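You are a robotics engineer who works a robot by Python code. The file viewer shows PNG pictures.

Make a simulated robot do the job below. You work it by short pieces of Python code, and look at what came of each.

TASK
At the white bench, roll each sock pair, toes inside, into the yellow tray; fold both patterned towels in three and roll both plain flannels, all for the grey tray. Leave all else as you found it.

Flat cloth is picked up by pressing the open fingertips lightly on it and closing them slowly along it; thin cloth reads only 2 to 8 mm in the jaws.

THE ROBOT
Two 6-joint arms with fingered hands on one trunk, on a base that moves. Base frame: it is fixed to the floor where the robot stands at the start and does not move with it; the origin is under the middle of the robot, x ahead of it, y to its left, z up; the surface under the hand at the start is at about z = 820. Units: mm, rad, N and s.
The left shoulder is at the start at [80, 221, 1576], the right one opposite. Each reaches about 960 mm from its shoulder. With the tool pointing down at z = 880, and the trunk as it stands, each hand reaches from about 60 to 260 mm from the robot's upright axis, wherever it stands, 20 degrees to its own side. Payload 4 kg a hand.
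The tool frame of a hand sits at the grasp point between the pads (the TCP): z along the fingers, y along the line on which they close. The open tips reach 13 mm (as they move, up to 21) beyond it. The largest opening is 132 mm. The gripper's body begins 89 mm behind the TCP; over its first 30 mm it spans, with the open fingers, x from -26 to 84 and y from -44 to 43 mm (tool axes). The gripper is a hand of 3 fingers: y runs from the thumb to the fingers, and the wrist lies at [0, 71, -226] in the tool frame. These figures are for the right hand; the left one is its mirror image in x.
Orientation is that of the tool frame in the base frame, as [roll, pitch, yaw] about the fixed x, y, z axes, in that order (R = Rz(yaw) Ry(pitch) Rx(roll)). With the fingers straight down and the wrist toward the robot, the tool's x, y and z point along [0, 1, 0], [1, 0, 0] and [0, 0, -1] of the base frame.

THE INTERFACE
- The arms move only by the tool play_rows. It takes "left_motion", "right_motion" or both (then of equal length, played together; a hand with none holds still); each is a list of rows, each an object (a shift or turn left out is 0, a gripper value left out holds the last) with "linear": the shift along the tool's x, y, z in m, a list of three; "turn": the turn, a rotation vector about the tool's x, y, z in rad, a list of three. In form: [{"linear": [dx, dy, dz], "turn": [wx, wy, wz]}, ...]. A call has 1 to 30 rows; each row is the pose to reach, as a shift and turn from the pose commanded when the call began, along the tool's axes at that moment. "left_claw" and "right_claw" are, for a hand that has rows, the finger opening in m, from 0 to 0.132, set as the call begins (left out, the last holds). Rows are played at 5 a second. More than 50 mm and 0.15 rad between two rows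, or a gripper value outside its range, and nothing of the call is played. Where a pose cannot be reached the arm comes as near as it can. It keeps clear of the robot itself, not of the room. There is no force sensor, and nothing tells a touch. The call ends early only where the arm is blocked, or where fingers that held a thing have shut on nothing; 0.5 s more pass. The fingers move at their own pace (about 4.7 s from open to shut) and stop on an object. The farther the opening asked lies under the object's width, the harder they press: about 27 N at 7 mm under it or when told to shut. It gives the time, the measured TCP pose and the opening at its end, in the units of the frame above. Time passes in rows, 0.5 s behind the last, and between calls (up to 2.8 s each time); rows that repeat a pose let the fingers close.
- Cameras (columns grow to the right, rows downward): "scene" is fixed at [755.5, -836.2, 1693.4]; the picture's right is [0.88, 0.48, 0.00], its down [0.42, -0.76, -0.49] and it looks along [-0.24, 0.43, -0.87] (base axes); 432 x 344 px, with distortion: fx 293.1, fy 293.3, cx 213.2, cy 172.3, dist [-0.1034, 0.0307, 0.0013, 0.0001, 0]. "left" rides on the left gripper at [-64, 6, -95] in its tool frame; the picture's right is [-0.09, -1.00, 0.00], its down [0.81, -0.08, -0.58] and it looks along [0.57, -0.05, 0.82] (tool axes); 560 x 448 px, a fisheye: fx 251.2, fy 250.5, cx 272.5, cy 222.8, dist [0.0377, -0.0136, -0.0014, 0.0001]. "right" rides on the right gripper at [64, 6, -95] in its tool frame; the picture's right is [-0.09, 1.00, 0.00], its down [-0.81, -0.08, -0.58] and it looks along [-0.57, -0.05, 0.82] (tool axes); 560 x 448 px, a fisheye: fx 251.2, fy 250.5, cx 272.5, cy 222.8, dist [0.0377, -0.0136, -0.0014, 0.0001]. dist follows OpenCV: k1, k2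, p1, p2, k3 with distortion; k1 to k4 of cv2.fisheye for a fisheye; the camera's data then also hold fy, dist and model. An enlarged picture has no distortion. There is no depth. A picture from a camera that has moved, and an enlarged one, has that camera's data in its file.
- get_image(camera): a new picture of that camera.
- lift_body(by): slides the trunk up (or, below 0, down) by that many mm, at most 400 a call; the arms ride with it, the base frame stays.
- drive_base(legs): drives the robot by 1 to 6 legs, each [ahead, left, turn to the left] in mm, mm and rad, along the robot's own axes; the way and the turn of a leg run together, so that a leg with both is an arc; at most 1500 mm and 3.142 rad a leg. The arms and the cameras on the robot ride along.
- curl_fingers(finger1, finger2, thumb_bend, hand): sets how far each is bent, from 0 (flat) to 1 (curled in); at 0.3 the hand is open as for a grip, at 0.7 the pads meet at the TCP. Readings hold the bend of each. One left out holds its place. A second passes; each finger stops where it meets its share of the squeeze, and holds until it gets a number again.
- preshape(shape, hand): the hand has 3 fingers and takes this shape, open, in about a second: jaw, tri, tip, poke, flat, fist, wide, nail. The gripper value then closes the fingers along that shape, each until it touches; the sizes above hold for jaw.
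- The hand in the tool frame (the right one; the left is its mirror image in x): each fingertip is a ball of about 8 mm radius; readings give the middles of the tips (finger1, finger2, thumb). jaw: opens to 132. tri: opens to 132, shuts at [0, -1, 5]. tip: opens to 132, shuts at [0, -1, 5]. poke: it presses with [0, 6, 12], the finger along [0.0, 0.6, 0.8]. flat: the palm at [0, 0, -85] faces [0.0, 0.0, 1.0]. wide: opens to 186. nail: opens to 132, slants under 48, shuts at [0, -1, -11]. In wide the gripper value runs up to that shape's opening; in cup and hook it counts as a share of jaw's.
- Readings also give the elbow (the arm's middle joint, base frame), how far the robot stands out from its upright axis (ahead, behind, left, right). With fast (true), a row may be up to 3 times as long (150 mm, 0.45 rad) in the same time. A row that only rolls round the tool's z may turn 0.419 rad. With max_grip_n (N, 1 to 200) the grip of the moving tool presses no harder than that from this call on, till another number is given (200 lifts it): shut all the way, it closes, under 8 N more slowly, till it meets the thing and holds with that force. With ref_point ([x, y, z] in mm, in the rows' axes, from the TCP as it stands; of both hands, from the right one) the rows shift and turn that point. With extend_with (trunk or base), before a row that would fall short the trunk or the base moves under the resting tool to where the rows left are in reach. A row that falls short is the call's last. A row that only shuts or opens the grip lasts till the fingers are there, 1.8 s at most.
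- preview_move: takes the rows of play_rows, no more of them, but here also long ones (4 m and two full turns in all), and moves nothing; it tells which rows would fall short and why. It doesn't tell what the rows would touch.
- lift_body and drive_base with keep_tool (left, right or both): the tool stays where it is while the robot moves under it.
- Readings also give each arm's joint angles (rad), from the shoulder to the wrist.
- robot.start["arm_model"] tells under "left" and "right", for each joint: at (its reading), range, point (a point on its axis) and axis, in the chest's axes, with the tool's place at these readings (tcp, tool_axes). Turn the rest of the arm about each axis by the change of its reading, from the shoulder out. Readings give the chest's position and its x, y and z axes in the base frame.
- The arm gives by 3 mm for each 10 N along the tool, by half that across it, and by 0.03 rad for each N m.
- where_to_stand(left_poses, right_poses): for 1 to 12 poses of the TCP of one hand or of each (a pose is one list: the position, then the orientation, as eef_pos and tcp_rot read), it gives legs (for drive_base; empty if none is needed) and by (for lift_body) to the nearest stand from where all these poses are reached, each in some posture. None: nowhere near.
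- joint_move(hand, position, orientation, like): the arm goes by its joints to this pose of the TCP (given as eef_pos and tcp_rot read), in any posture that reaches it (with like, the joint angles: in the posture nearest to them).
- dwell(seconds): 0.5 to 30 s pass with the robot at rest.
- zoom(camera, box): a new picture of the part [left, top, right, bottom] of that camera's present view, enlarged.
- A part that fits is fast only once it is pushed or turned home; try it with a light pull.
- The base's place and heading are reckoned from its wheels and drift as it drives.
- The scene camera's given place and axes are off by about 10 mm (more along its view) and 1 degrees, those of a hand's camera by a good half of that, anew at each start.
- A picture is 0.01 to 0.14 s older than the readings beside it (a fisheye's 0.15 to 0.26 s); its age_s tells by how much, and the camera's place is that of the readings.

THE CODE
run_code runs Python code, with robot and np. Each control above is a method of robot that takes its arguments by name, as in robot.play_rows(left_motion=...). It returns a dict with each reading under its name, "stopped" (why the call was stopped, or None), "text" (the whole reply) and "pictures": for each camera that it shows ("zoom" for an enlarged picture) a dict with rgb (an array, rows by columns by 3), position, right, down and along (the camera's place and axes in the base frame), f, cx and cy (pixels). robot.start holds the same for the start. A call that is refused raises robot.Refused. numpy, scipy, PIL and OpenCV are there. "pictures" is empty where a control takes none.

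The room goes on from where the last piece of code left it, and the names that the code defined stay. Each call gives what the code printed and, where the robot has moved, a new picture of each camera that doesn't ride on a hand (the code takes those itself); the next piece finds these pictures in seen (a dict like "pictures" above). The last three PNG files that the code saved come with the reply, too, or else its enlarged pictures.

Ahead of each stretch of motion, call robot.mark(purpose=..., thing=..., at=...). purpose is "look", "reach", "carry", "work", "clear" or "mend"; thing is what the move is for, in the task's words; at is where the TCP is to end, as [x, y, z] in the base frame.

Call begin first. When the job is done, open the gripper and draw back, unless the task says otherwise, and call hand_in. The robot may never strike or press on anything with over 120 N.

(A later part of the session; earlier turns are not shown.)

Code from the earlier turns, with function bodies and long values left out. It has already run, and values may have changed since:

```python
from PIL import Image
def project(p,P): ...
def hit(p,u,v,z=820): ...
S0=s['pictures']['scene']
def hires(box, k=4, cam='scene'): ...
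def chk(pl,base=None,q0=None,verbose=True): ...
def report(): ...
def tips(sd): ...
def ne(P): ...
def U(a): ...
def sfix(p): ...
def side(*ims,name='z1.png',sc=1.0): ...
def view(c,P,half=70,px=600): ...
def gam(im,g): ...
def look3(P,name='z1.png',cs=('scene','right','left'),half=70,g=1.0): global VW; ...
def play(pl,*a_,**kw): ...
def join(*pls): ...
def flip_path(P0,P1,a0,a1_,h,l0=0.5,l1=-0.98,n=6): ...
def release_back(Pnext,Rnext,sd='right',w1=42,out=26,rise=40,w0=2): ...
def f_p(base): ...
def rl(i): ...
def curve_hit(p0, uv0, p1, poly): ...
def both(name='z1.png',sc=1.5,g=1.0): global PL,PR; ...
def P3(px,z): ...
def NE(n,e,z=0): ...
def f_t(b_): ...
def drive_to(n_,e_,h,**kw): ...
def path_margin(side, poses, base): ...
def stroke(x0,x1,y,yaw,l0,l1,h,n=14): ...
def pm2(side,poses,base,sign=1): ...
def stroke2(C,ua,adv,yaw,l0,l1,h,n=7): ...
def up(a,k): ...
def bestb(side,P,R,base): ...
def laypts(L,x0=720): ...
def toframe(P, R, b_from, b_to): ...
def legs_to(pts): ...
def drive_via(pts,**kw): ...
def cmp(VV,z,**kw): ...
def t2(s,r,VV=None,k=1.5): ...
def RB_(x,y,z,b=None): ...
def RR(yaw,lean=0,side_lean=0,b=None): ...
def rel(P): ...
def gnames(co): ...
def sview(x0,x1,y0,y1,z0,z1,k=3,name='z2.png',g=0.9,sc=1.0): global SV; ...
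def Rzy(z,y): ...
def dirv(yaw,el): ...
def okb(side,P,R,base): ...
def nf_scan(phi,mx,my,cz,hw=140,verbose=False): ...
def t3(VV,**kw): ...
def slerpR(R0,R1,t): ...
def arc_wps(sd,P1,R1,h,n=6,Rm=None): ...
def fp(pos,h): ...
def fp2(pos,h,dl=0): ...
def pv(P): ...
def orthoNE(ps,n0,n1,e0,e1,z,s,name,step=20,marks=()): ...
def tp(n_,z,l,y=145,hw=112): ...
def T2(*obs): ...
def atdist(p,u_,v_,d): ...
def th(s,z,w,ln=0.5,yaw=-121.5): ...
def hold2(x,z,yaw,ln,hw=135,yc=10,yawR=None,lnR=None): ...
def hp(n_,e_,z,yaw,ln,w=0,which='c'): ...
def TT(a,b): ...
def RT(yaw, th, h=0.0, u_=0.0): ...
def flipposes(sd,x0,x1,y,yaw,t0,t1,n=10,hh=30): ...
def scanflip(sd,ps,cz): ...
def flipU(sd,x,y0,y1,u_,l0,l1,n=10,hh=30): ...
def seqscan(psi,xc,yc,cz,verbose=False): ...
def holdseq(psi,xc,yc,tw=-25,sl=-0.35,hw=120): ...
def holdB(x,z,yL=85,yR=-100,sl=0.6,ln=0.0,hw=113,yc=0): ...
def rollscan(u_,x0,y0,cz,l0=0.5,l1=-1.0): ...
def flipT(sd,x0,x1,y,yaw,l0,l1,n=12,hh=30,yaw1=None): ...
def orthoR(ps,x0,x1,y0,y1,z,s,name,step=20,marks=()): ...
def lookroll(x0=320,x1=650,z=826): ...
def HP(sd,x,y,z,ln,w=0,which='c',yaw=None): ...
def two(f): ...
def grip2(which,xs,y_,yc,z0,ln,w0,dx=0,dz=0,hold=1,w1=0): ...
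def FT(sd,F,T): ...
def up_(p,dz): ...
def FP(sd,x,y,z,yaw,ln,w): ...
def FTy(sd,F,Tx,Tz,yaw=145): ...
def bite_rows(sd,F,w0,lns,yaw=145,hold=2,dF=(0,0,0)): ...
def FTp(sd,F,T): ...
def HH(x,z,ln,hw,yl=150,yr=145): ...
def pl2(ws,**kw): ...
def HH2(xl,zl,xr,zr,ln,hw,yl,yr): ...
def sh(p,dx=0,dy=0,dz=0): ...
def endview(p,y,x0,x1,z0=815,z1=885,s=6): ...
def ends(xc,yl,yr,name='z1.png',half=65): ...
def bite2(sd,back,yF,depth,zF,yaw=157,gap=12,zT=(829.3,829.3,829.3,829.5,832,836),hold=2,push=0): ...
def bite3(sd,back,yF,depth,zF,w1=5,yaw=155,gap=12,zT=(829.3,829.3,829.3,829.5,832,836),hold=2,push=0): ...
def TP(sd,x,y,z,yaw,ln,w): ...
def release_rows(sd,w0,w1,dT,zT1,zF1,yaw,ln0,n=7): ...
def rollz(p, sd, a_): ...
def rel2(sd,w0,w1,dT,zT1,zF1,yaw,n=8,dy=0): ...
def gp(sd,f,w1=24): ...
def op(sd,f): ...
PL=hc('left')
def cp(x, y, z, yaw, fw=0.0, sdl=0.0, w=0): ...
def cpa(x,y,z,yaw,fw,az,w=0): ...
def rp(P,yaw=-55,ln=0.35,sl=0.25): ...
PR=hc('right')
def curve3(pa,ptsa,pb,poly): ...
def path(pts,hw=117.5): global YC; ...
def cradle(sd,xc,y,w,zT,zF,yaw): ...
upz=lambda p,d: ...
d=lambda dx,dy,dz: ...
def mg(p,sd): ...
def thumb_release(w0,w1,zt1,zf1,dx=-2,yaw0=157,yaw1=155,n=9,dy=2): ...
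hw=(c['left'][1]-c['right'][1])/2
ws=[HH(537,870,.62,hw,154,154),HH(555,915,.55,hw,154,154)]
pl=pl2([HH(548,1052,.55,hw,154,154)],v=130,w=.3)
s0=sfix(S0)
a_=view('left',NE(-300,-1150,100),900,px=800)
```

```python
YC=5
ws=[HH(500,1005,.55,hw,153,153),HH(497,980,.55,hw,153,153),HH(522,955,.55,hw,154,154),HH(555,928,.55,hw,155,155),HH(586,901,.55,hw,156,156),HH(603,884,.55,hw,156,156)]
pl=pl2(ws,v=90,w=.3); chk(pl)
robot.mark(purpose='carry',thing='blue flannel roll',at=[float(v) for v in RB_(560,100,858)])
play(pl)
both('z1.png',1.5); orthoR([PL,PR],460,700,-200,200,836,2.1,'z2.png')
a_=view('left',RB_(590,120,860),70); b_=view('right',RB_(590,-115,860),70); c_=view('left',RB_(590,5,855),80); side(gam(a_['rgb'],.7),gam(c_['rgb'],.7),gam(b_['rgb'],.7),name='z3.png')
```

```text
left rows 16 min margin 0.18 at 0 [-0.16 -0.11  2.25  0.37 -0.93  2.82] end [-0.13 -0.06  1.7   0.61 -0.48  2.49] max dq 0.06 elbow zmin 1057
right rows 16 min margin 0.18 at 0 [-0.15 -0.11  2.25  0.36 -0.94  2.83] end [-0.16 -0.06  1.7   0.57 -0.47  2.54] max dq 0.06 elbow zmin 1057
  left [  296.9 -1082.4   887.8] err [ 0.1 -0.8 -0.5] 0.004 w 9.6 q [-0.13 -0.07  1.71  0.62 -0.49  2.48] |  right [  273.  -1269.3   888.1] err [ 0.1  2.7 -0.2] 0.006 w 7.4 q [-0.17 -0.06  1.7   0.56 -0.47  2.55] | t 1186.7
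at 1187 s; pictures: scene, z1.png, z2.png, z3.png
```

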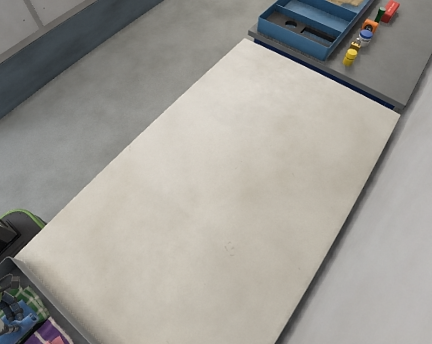

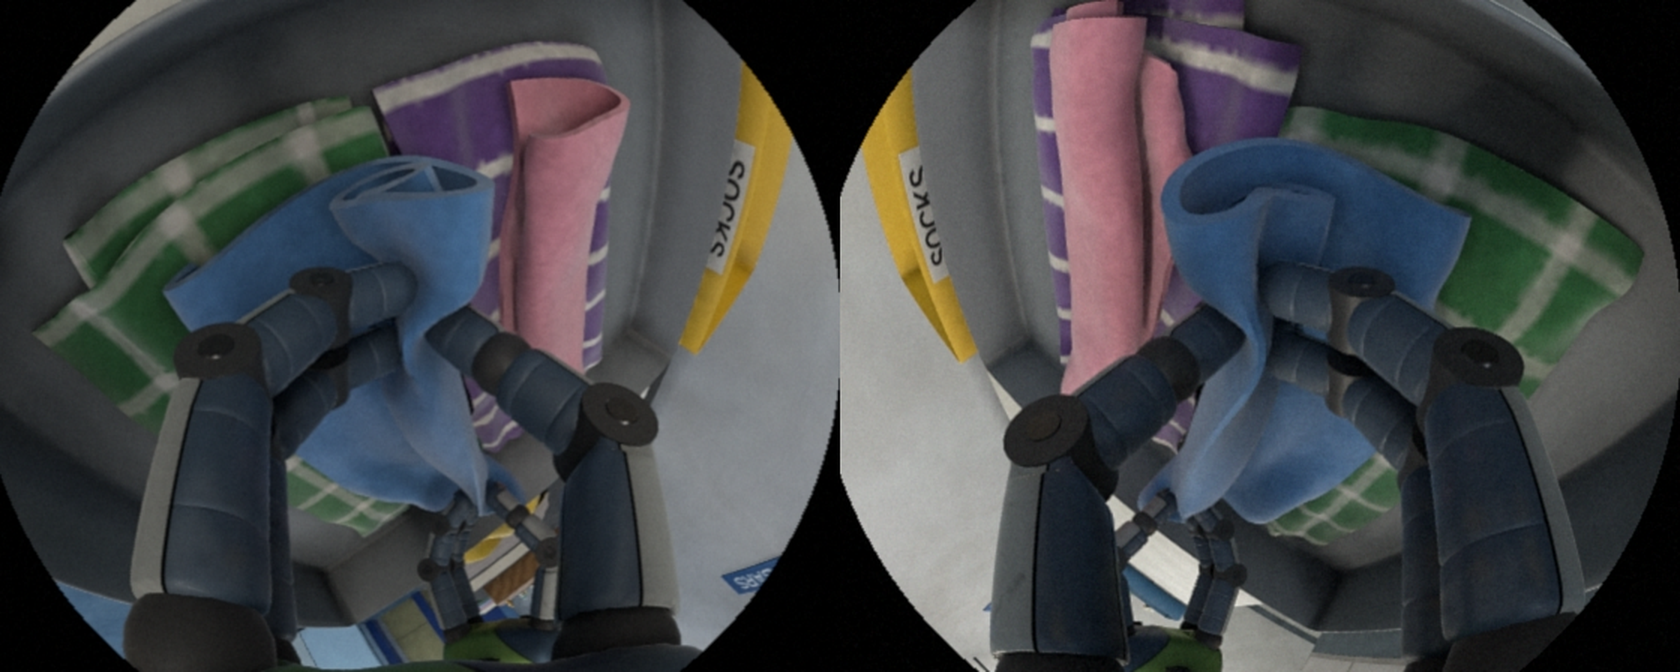

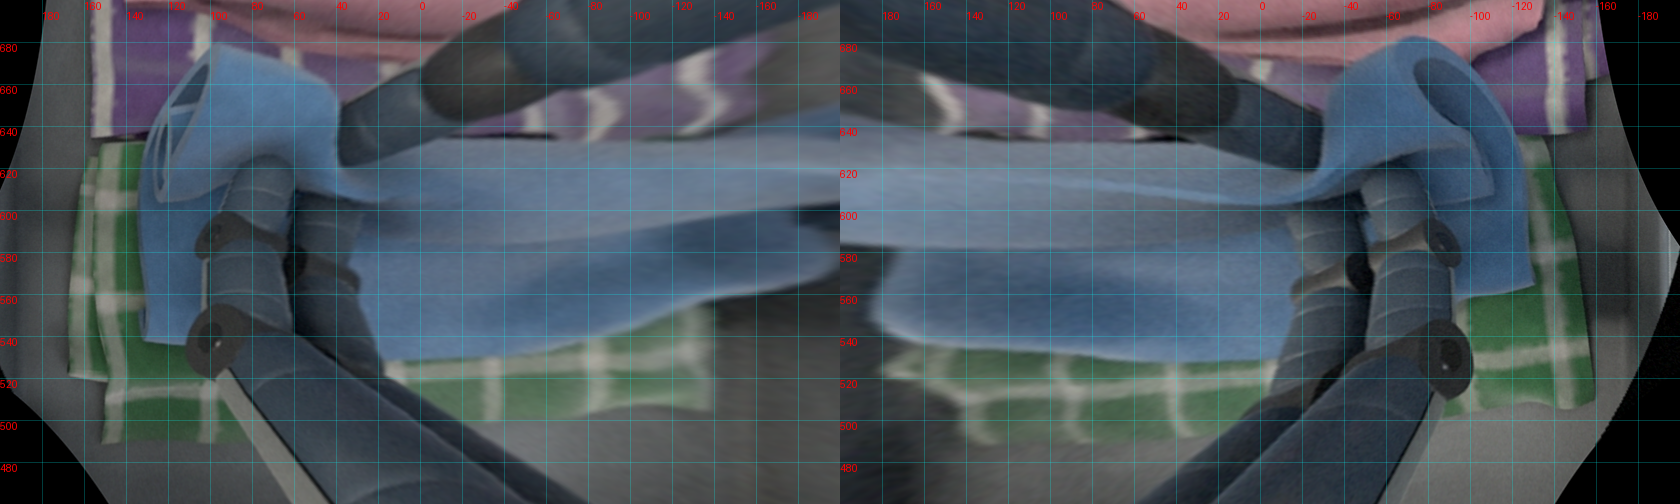

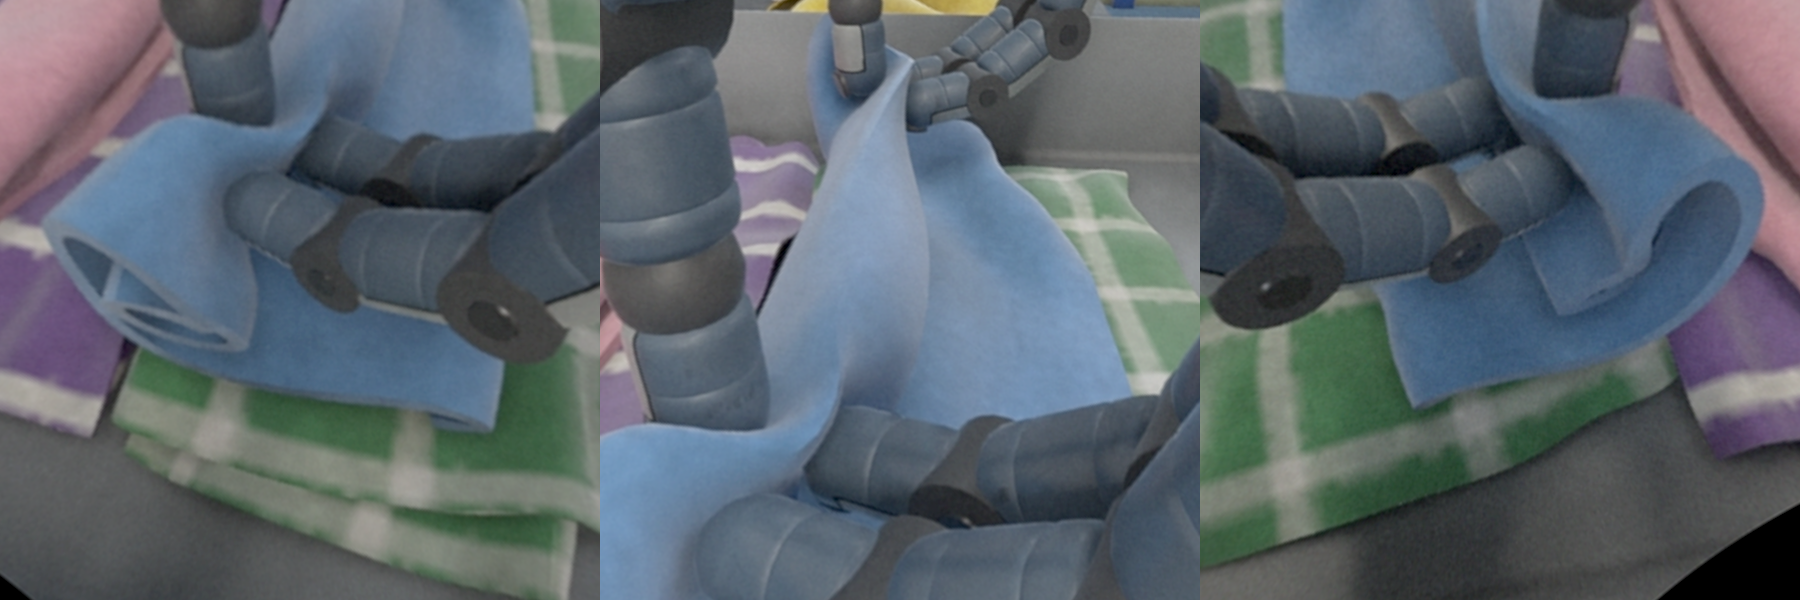

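```python
a_=view('left',RB_(600,-92,875),45); b_=view('right',RB_(603,-92,880),35); c_=view('right',RB_(600,100,875),45); side(gam(a_['rgb'],.7),gam(b_['rgb'],.7),gam(c_['rgb'],.7),name='z1.png')
a_=view('left',RB_(565,-110,842),50); b_=view('right',RB_(570,-118,842),45); c_=view('right',RB_(548,125,838),50); side(gam(a_['rgb'],.7),gam(b_['rgb'],.7),gam(c_['rgb'],.7),name='z2.png')
s_=sfix(hires([0,270,90,344],5)); Image.fromarray(up(gam(s_['rgb'],.7),2)).save('z3.png')
```

```text
at 1187 s; pictures: z1.png, z2.png, z3.png
```

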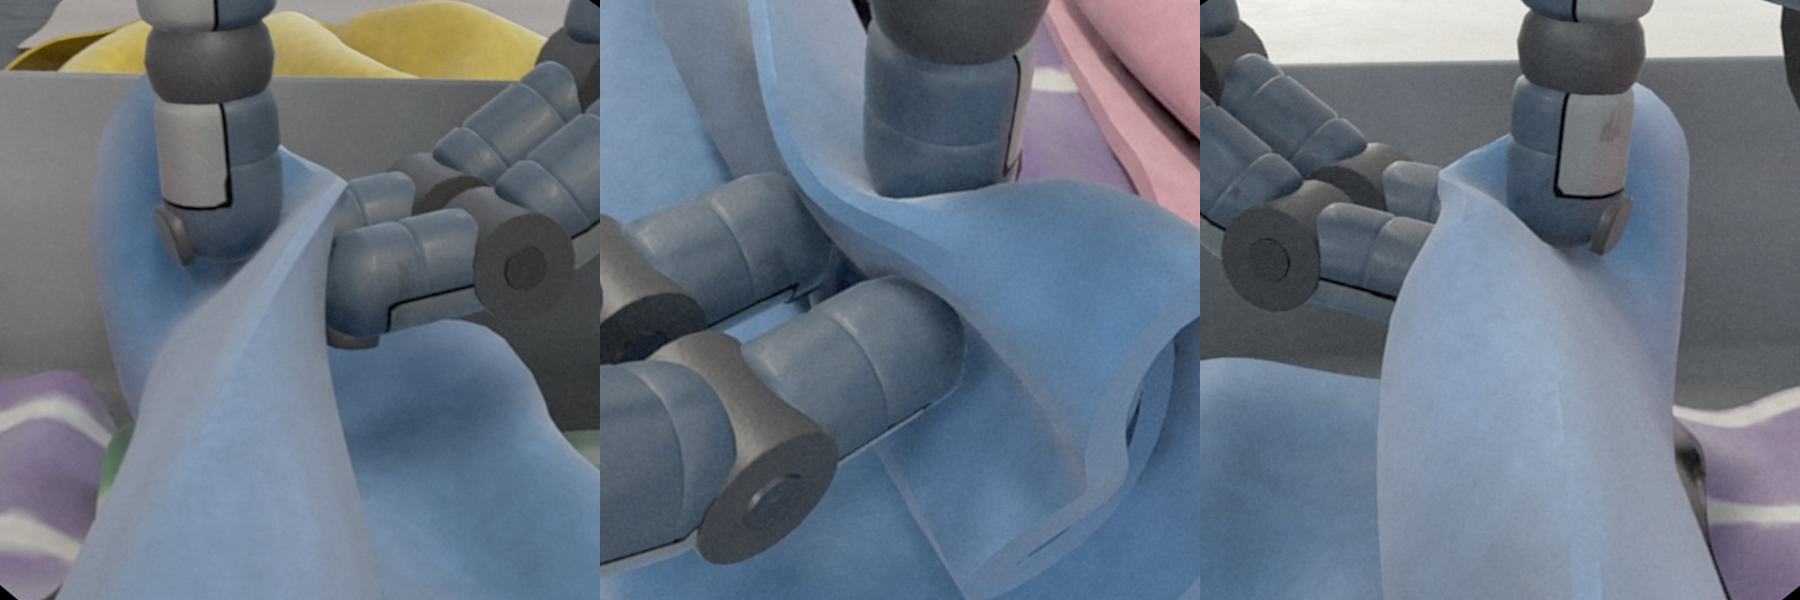

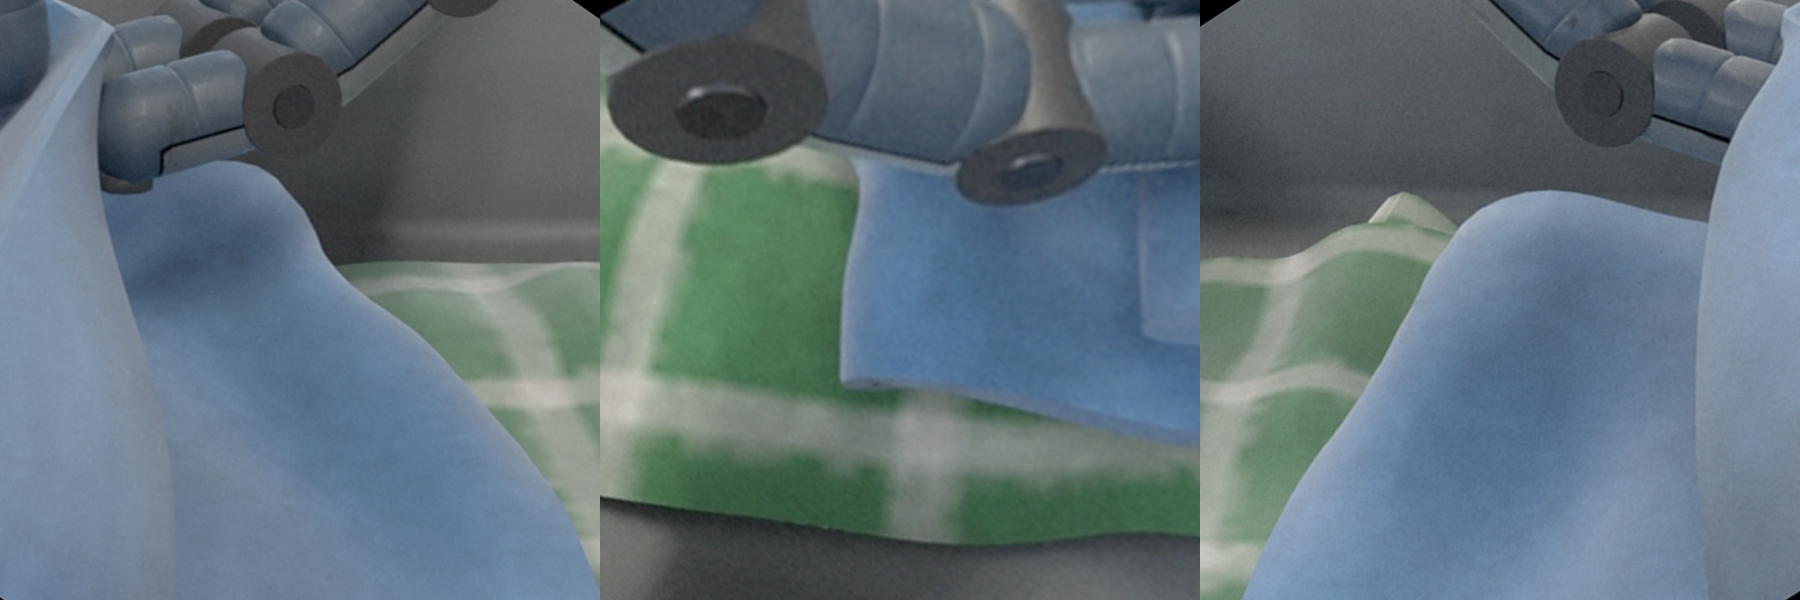

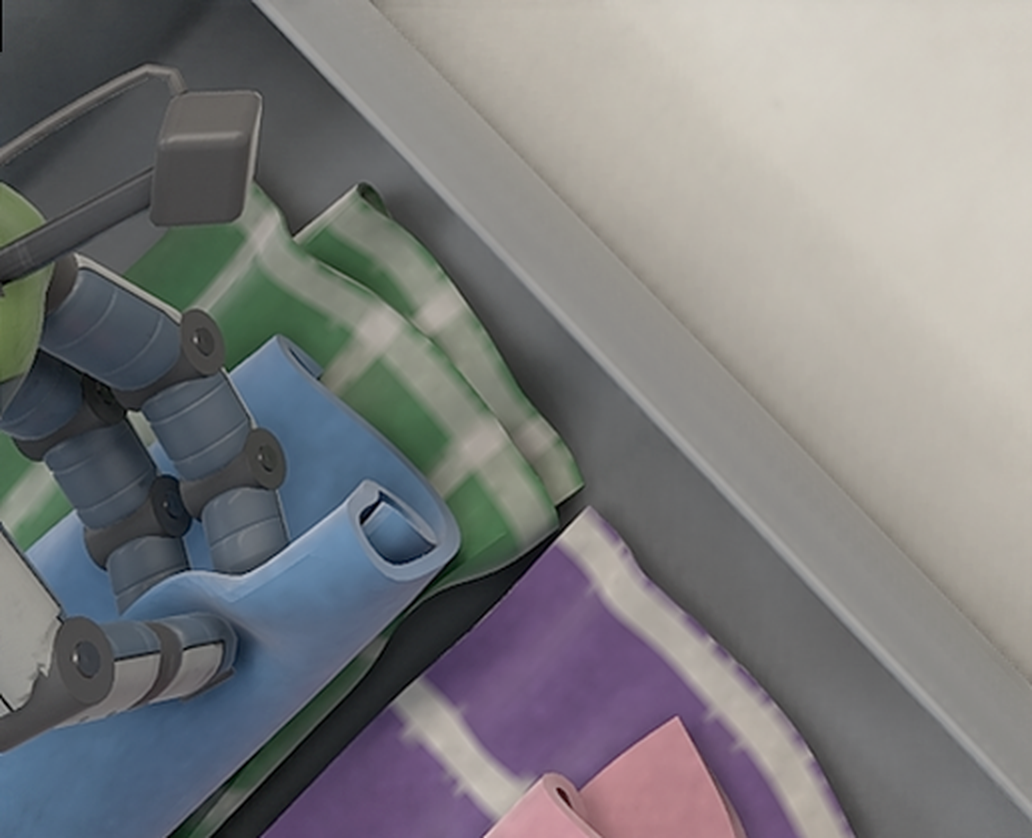

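```python
hw2=hw-1.8
ws=[HH(622,912,.55,hw2,156,156),HH(642,938,.55,hw2,156,156)]
pl=pl2(ws,v=80,w=.3); chk(pl)
robot.mark(purpose='mend',thing='blue flannel roll',at=[float(v) for v in pl['left'][-1][0]])
play(pl)
both('z1.png',1.5); orthoR([PL,PR],460,700,-200,200,836,2.1,'z2.png')
s_=sfix(hires([0,270,90,344],5)); Image.fromarray(up(gam(s_['rgb'],.7),1.6)).save('z3.png')
```

```text
left rows 7 min margin 0.37 at 6 [-0.13  0.05  1.74  0.49 -0.61  2.63] end [-0.13  0.05  1.74  0.49 -0.61  2.63] max dq 0.03 elbow zmin 1057
right rows 7 min margin 0.35 at 6 [-0.14  0.05  1.74  0.47 -0.6   2.66] end [-0.14  0.05  1.74  0.47 -0.6   2.66] max dq 0.03 elbow zmin 1057
  left [  335.3 -1088.7   941.9] err [ 0.  -0.4 -0.4] 0.002 w 9.6 q [-0.12  0.04  1.75  0.5  -0.61  2.62] |  right [  312.1 -1273.    941.3] err [ 0.3  2.1 -1. ] 0.006 w 7.2 q [-0.16  0.05  1.74  0.46 -0.6   2.67] | t 1188.7
at 1189 s; pictures: scene, z1.png, z2.png, z3.png
```

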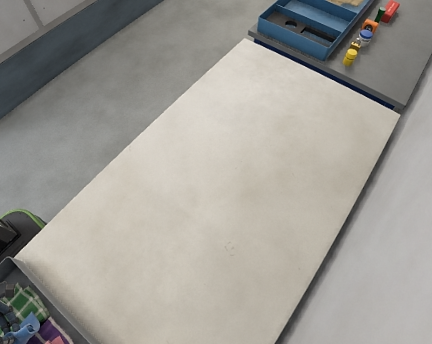

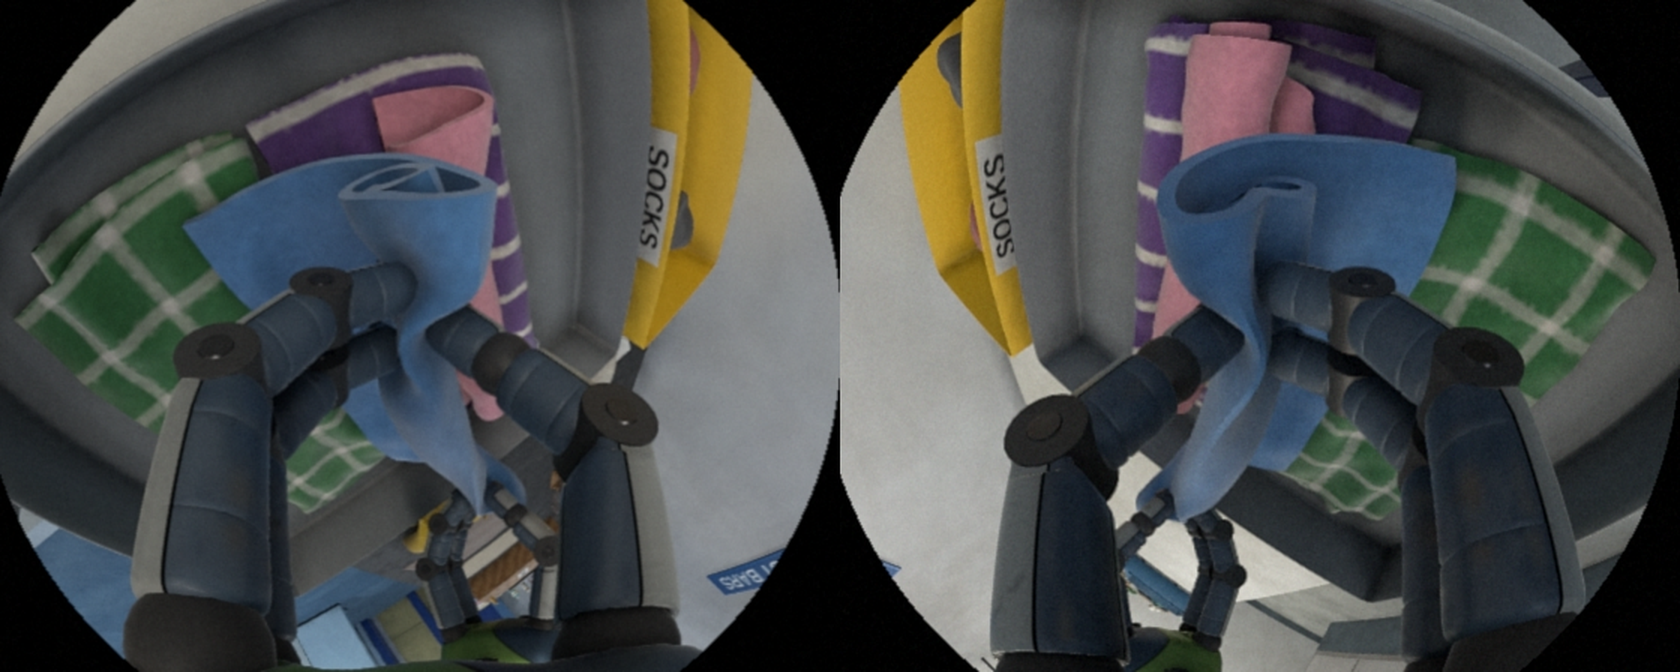

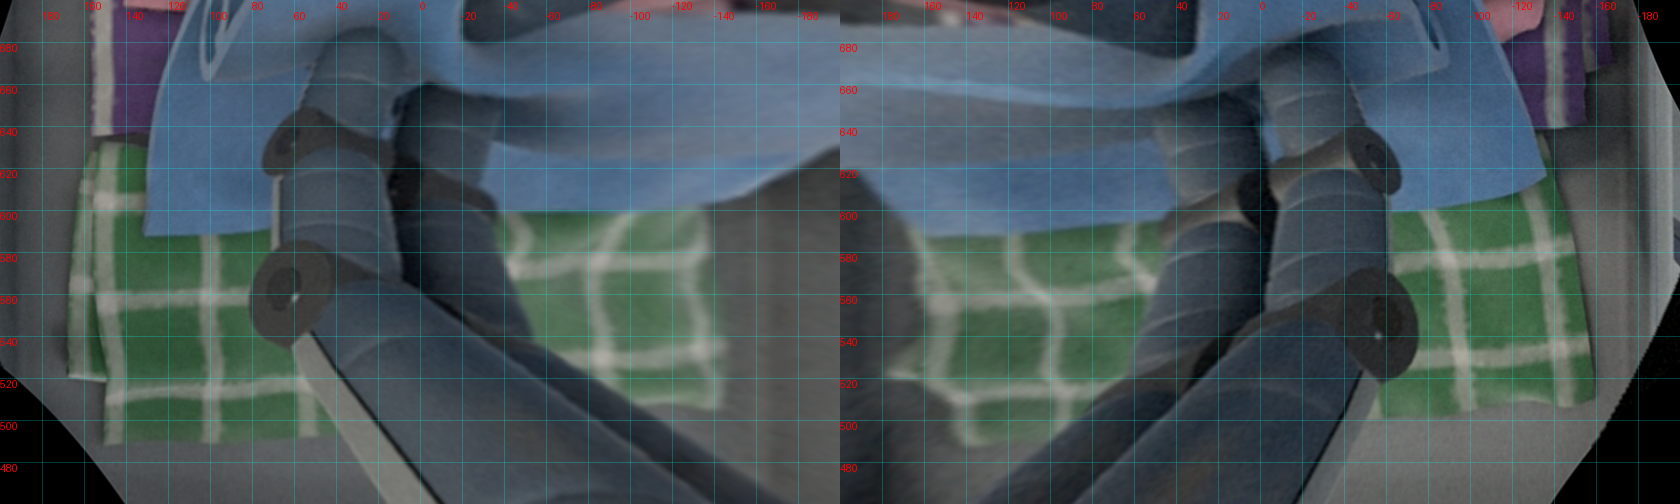

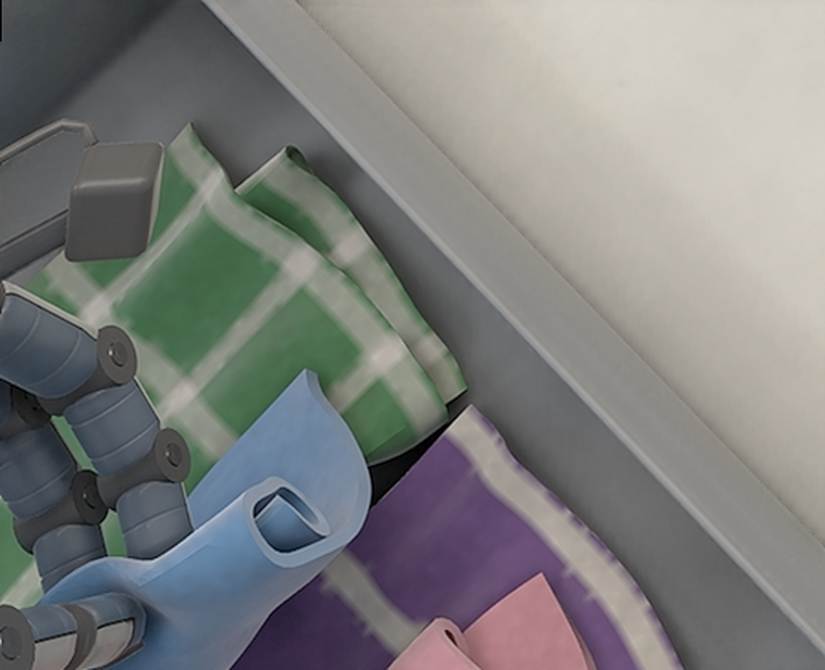

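```python
hw2=hw-2.5
ws=[HH(642,908,.55,hw2,156,156),HH(639,888,.6,hw2,155,155),HH(627,878,.68,hw2,155,155),HH(614,870.5,.7,hw2,155,155),HH(606,866.5,.66,hw2,155,155)]
pl=pl2(ws,v=55,w=.2); chk(pl)
robot.mark(purpose='carry',thing='blue flannel roll',at=[float(v) for v in pl['left'][-1][0]])
play(pl)
for sd in('left','right'): print(sd,[rel(t).round(1) for t in tips(sd)])
both('z1.png',1.5)
a_=view('left',RB_(620,120,860),60); b_=view('right',RB_(620,-115,860),60); c_=view('left',RB_(610,-30,855),70); d_=view('right',RB_(610,40,855),70); Image.fromarray(np.vstack([np.hstack([gam(a_['rgb'],.7),gam(b_['rgb'],.7)]),np.hstack([gam(c_['rgb'],.7),gam(d_['rgb'],.7)])])).save('z2.png')
s_=sfix(hires([0,270,90,344],5)); Image.fromarray(up(gam(s_['rgb'],.7),1.6)).save('z3.png')
```

```text
left rows 12 min margin 0.37 at 0 [-0.13  0.04  1.74  0.5  -0.61  2.63] end [-0.12 -0.08  1.61  1.05 -0.36  2.05] max dq 0.15 elbow zmin 1057
right rows 12 min margin 0.35 at 0 [-0.14  0.05  1.73  0.47 -0.6   2.65] end [-0.14 -0.08  1.61  1.02 -0.34  2.08] max dq 0.15 elbow zmin 1057
  left [  299.8 -1083.7   870.1] err [ 0.7  0.5 -0.3] 0.006 w 9.6 q [-0.11 -0.09  1.62  1.08 -0.36  2.02] |  right [  276.7 -1269.3   869.7] err [ 0.9  0.8 -0.7] 0.004 w 7.4 q [-0.15 -0.08  1.61  1.02 -0.33  2.09] | t 1191.6
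left [array([604.3, 111.7, 862. ]), array([592.9,  91.1, 860. ]), array([612.4,  94.8, 873.4])]
right [array([ 604.9, -100.5,  860.7]), array([594.5, -78.7, 861.4]), array([612.5, -83.3, 874.1])]
at 1192 s; pictures: scene, z1.png, z2.png, z3.png
```

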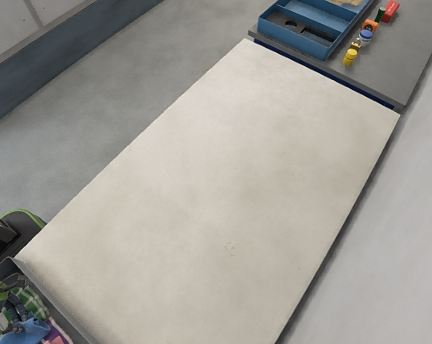

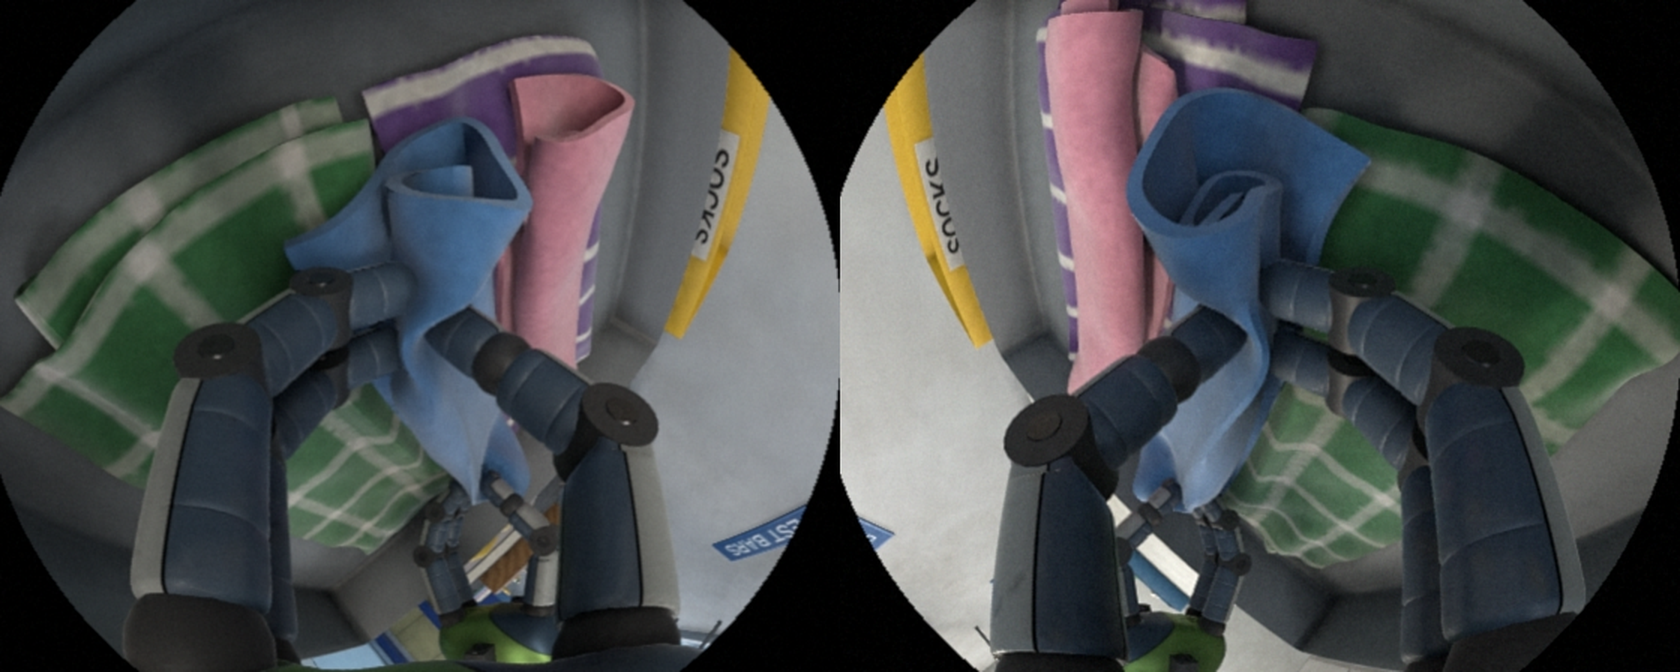

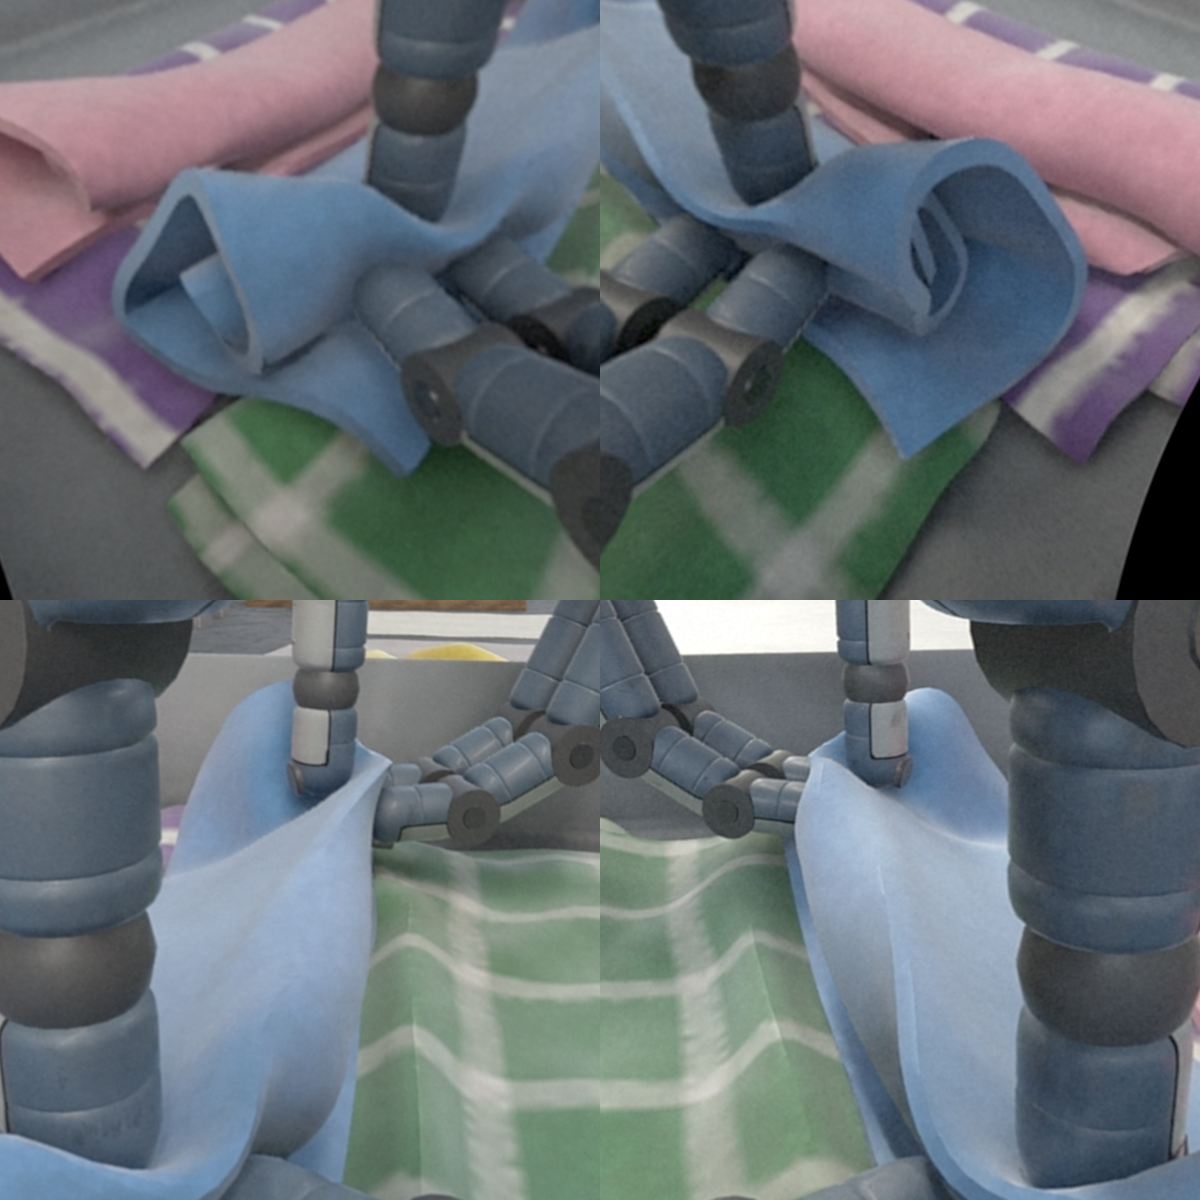

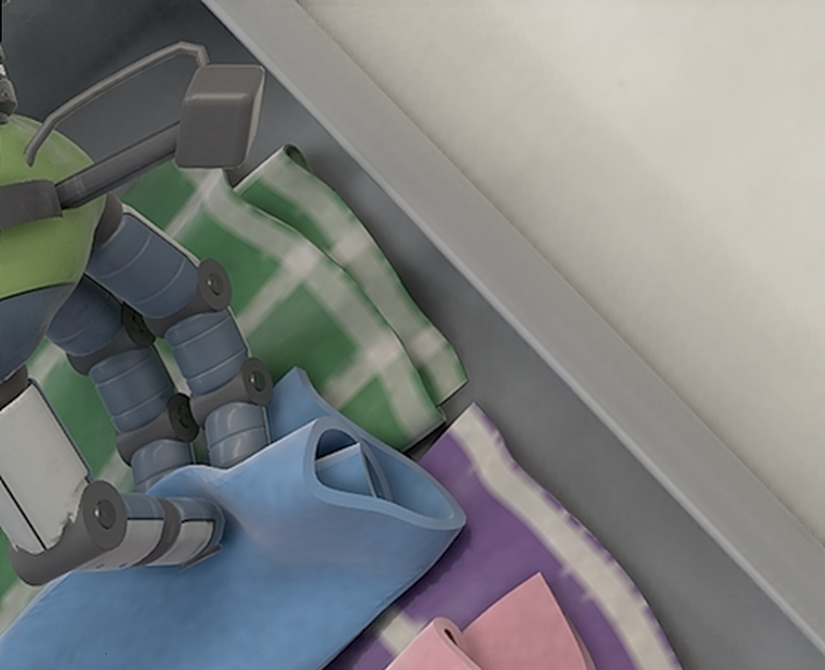

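```python
VL=view('left',RB_(600,5,850),75); VR=view('right',RB_(600,5,850),75)
side(gam(VL['rgb'],.7),gam(VR['rgb'],.7),name='z1.png')
ims=[]
for z in(830,838,846):
    orthoR([VL,VR],530,650,-60,70,z,4,'z2.png',step=10); ims.append(np.array(Image.open('z2.png')))
Image.fromarray(np.vstack(ims)).save('z2.png')
a_=view('left',RB_(630,140,860),65); b_=view('right',RB_(630,-135,860),65)
Image.fromarray(np.hstack([endview(a_,138,570,690,820,900,5),endview(b_,-130,570,690,820,900,5)])).save('z3.png')
```

```text
at 1192 s; pictures: z1.png, z2.png, z3.png
```

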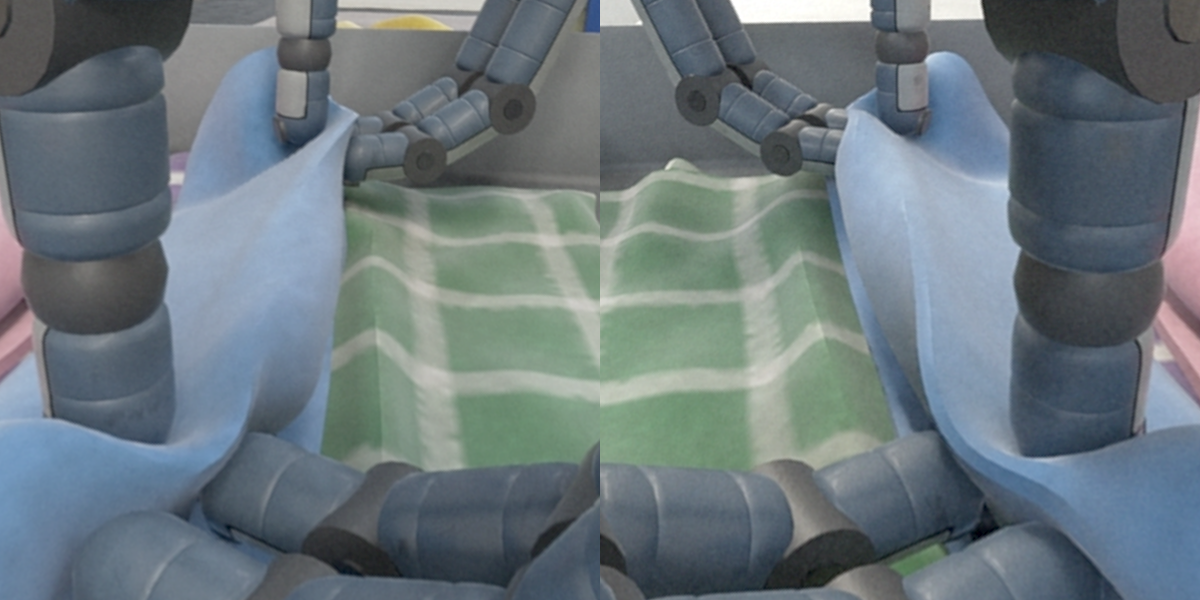

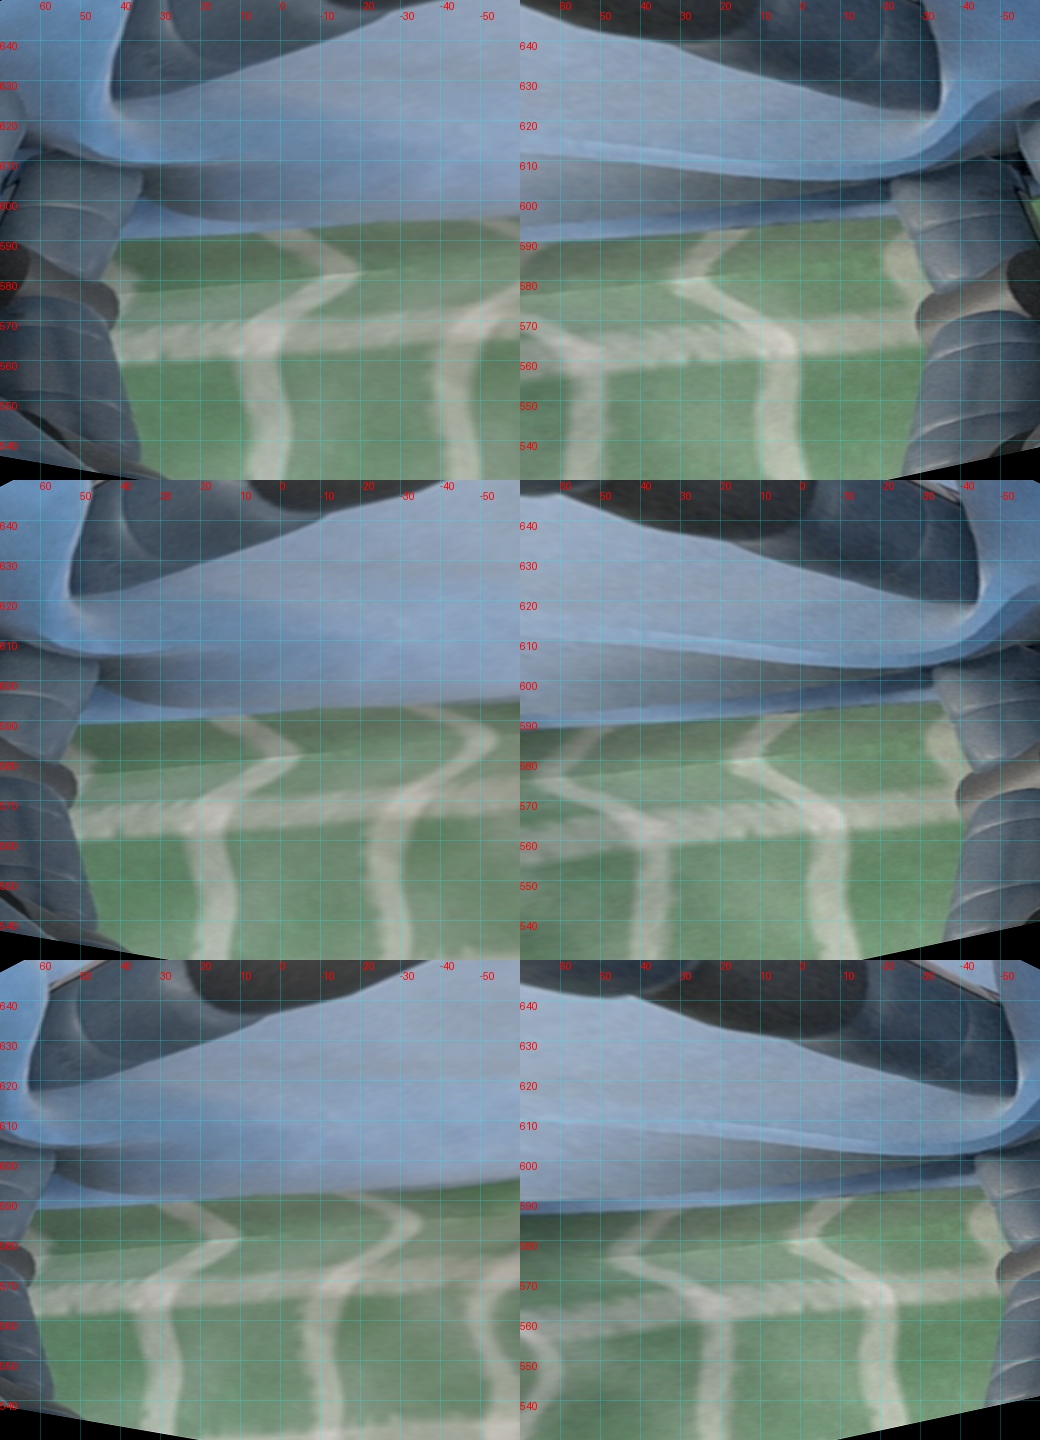

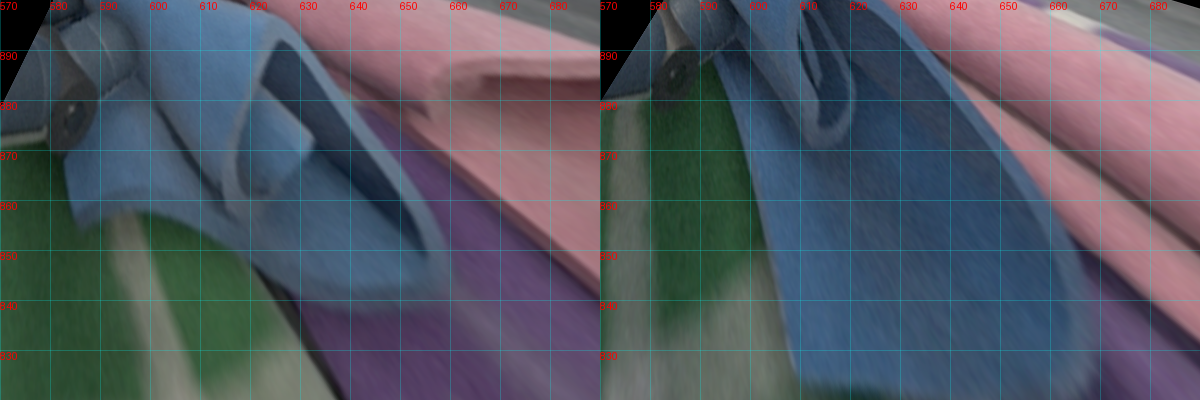

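```python
ws=[HH(611,881,.6,hw2,155,155),HH(630,888,.55,hw2,156,156),HH(649,883,.52,hw2,157,157),HH(650,871,.52,hw2,157,157),HH(641,865.5,.55,hw2,157,157),HH(629,861.5,.58,hw2,157,157),HH(620,860,.58,hw2,157,157)]
pl=pl2(ws,v=50,w=.2); chk(pl)
robot.mark(purpose='mend',thing='blue flannel roll',at=[float(v) for v in pl['left'][-1][0]])
play(pl)
for sd in('left','right'): print(sd,[rel(t).round(1) for t in tips(sd)])
both('z1.png',1.5)
a_=view('left',RB_(630,120,858),60); b_=view('right',RB_(630,-115,858),60); c_=view('left',RB_(620,-20,850),70); d_=view('right',RB_(620,30,850),70); Image.fromarray(np.vstack([np.hstack([gam(a_['rgb'],.7),gam(b_['rgb'],.7)]),np.hstack([gam(c_['rgb'],.7),gam(d_['rgb'],.7)])])).save('z2.png')
s_=sfix(hires([0,270,90,344],5)); Image.fromarray(up(gam(s_['rgb'],.7),1.6)).save('z3.png')
```

```text
left rows 13 min margin 0.45 at 6 [-0.14  0.07  1.57  0.55 -0.49  2.55] end [-0.14 -0.02  1.58  0.73 -0.38  2.37] max dq 0.14 elbow zmin 1057
right rows 13 min margin 0.42 at 6 [-0.15  0.07  1.57  0.52 -0.48  2.58] end [-0.16 -0.02  1.57  0.7  -0.36  2.4 ] max dq 0.14 elbow zmin 1057
  left [  313.8 -1085.9   864. ] err [ 0.6  0.3 -0.2] 0.003 w 9.6 q [-0.13 -0.03  1.59  0.74 -0.39  2.36] |  right [  290.8 -1270.6   863.9] err [ 0.9  1.1 -0.3] 0.002 w 7.4 q [-0.17 -0.02  1.58  0.67 -0.36  2.43] | t 1194.6
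left [array([617.4, 111.6, 856.4]), array([606.6,  90.6, 854.5]), array([626.3,  94.7, 868. ])]
right [array([ 618. , -100.4,  855.3]), array([607.6, -78.2, 854.9]), array([627.1, -83. , 867.5])]
at 1195 s; pictures: scene, z1.png, z2.png, z3.png
```

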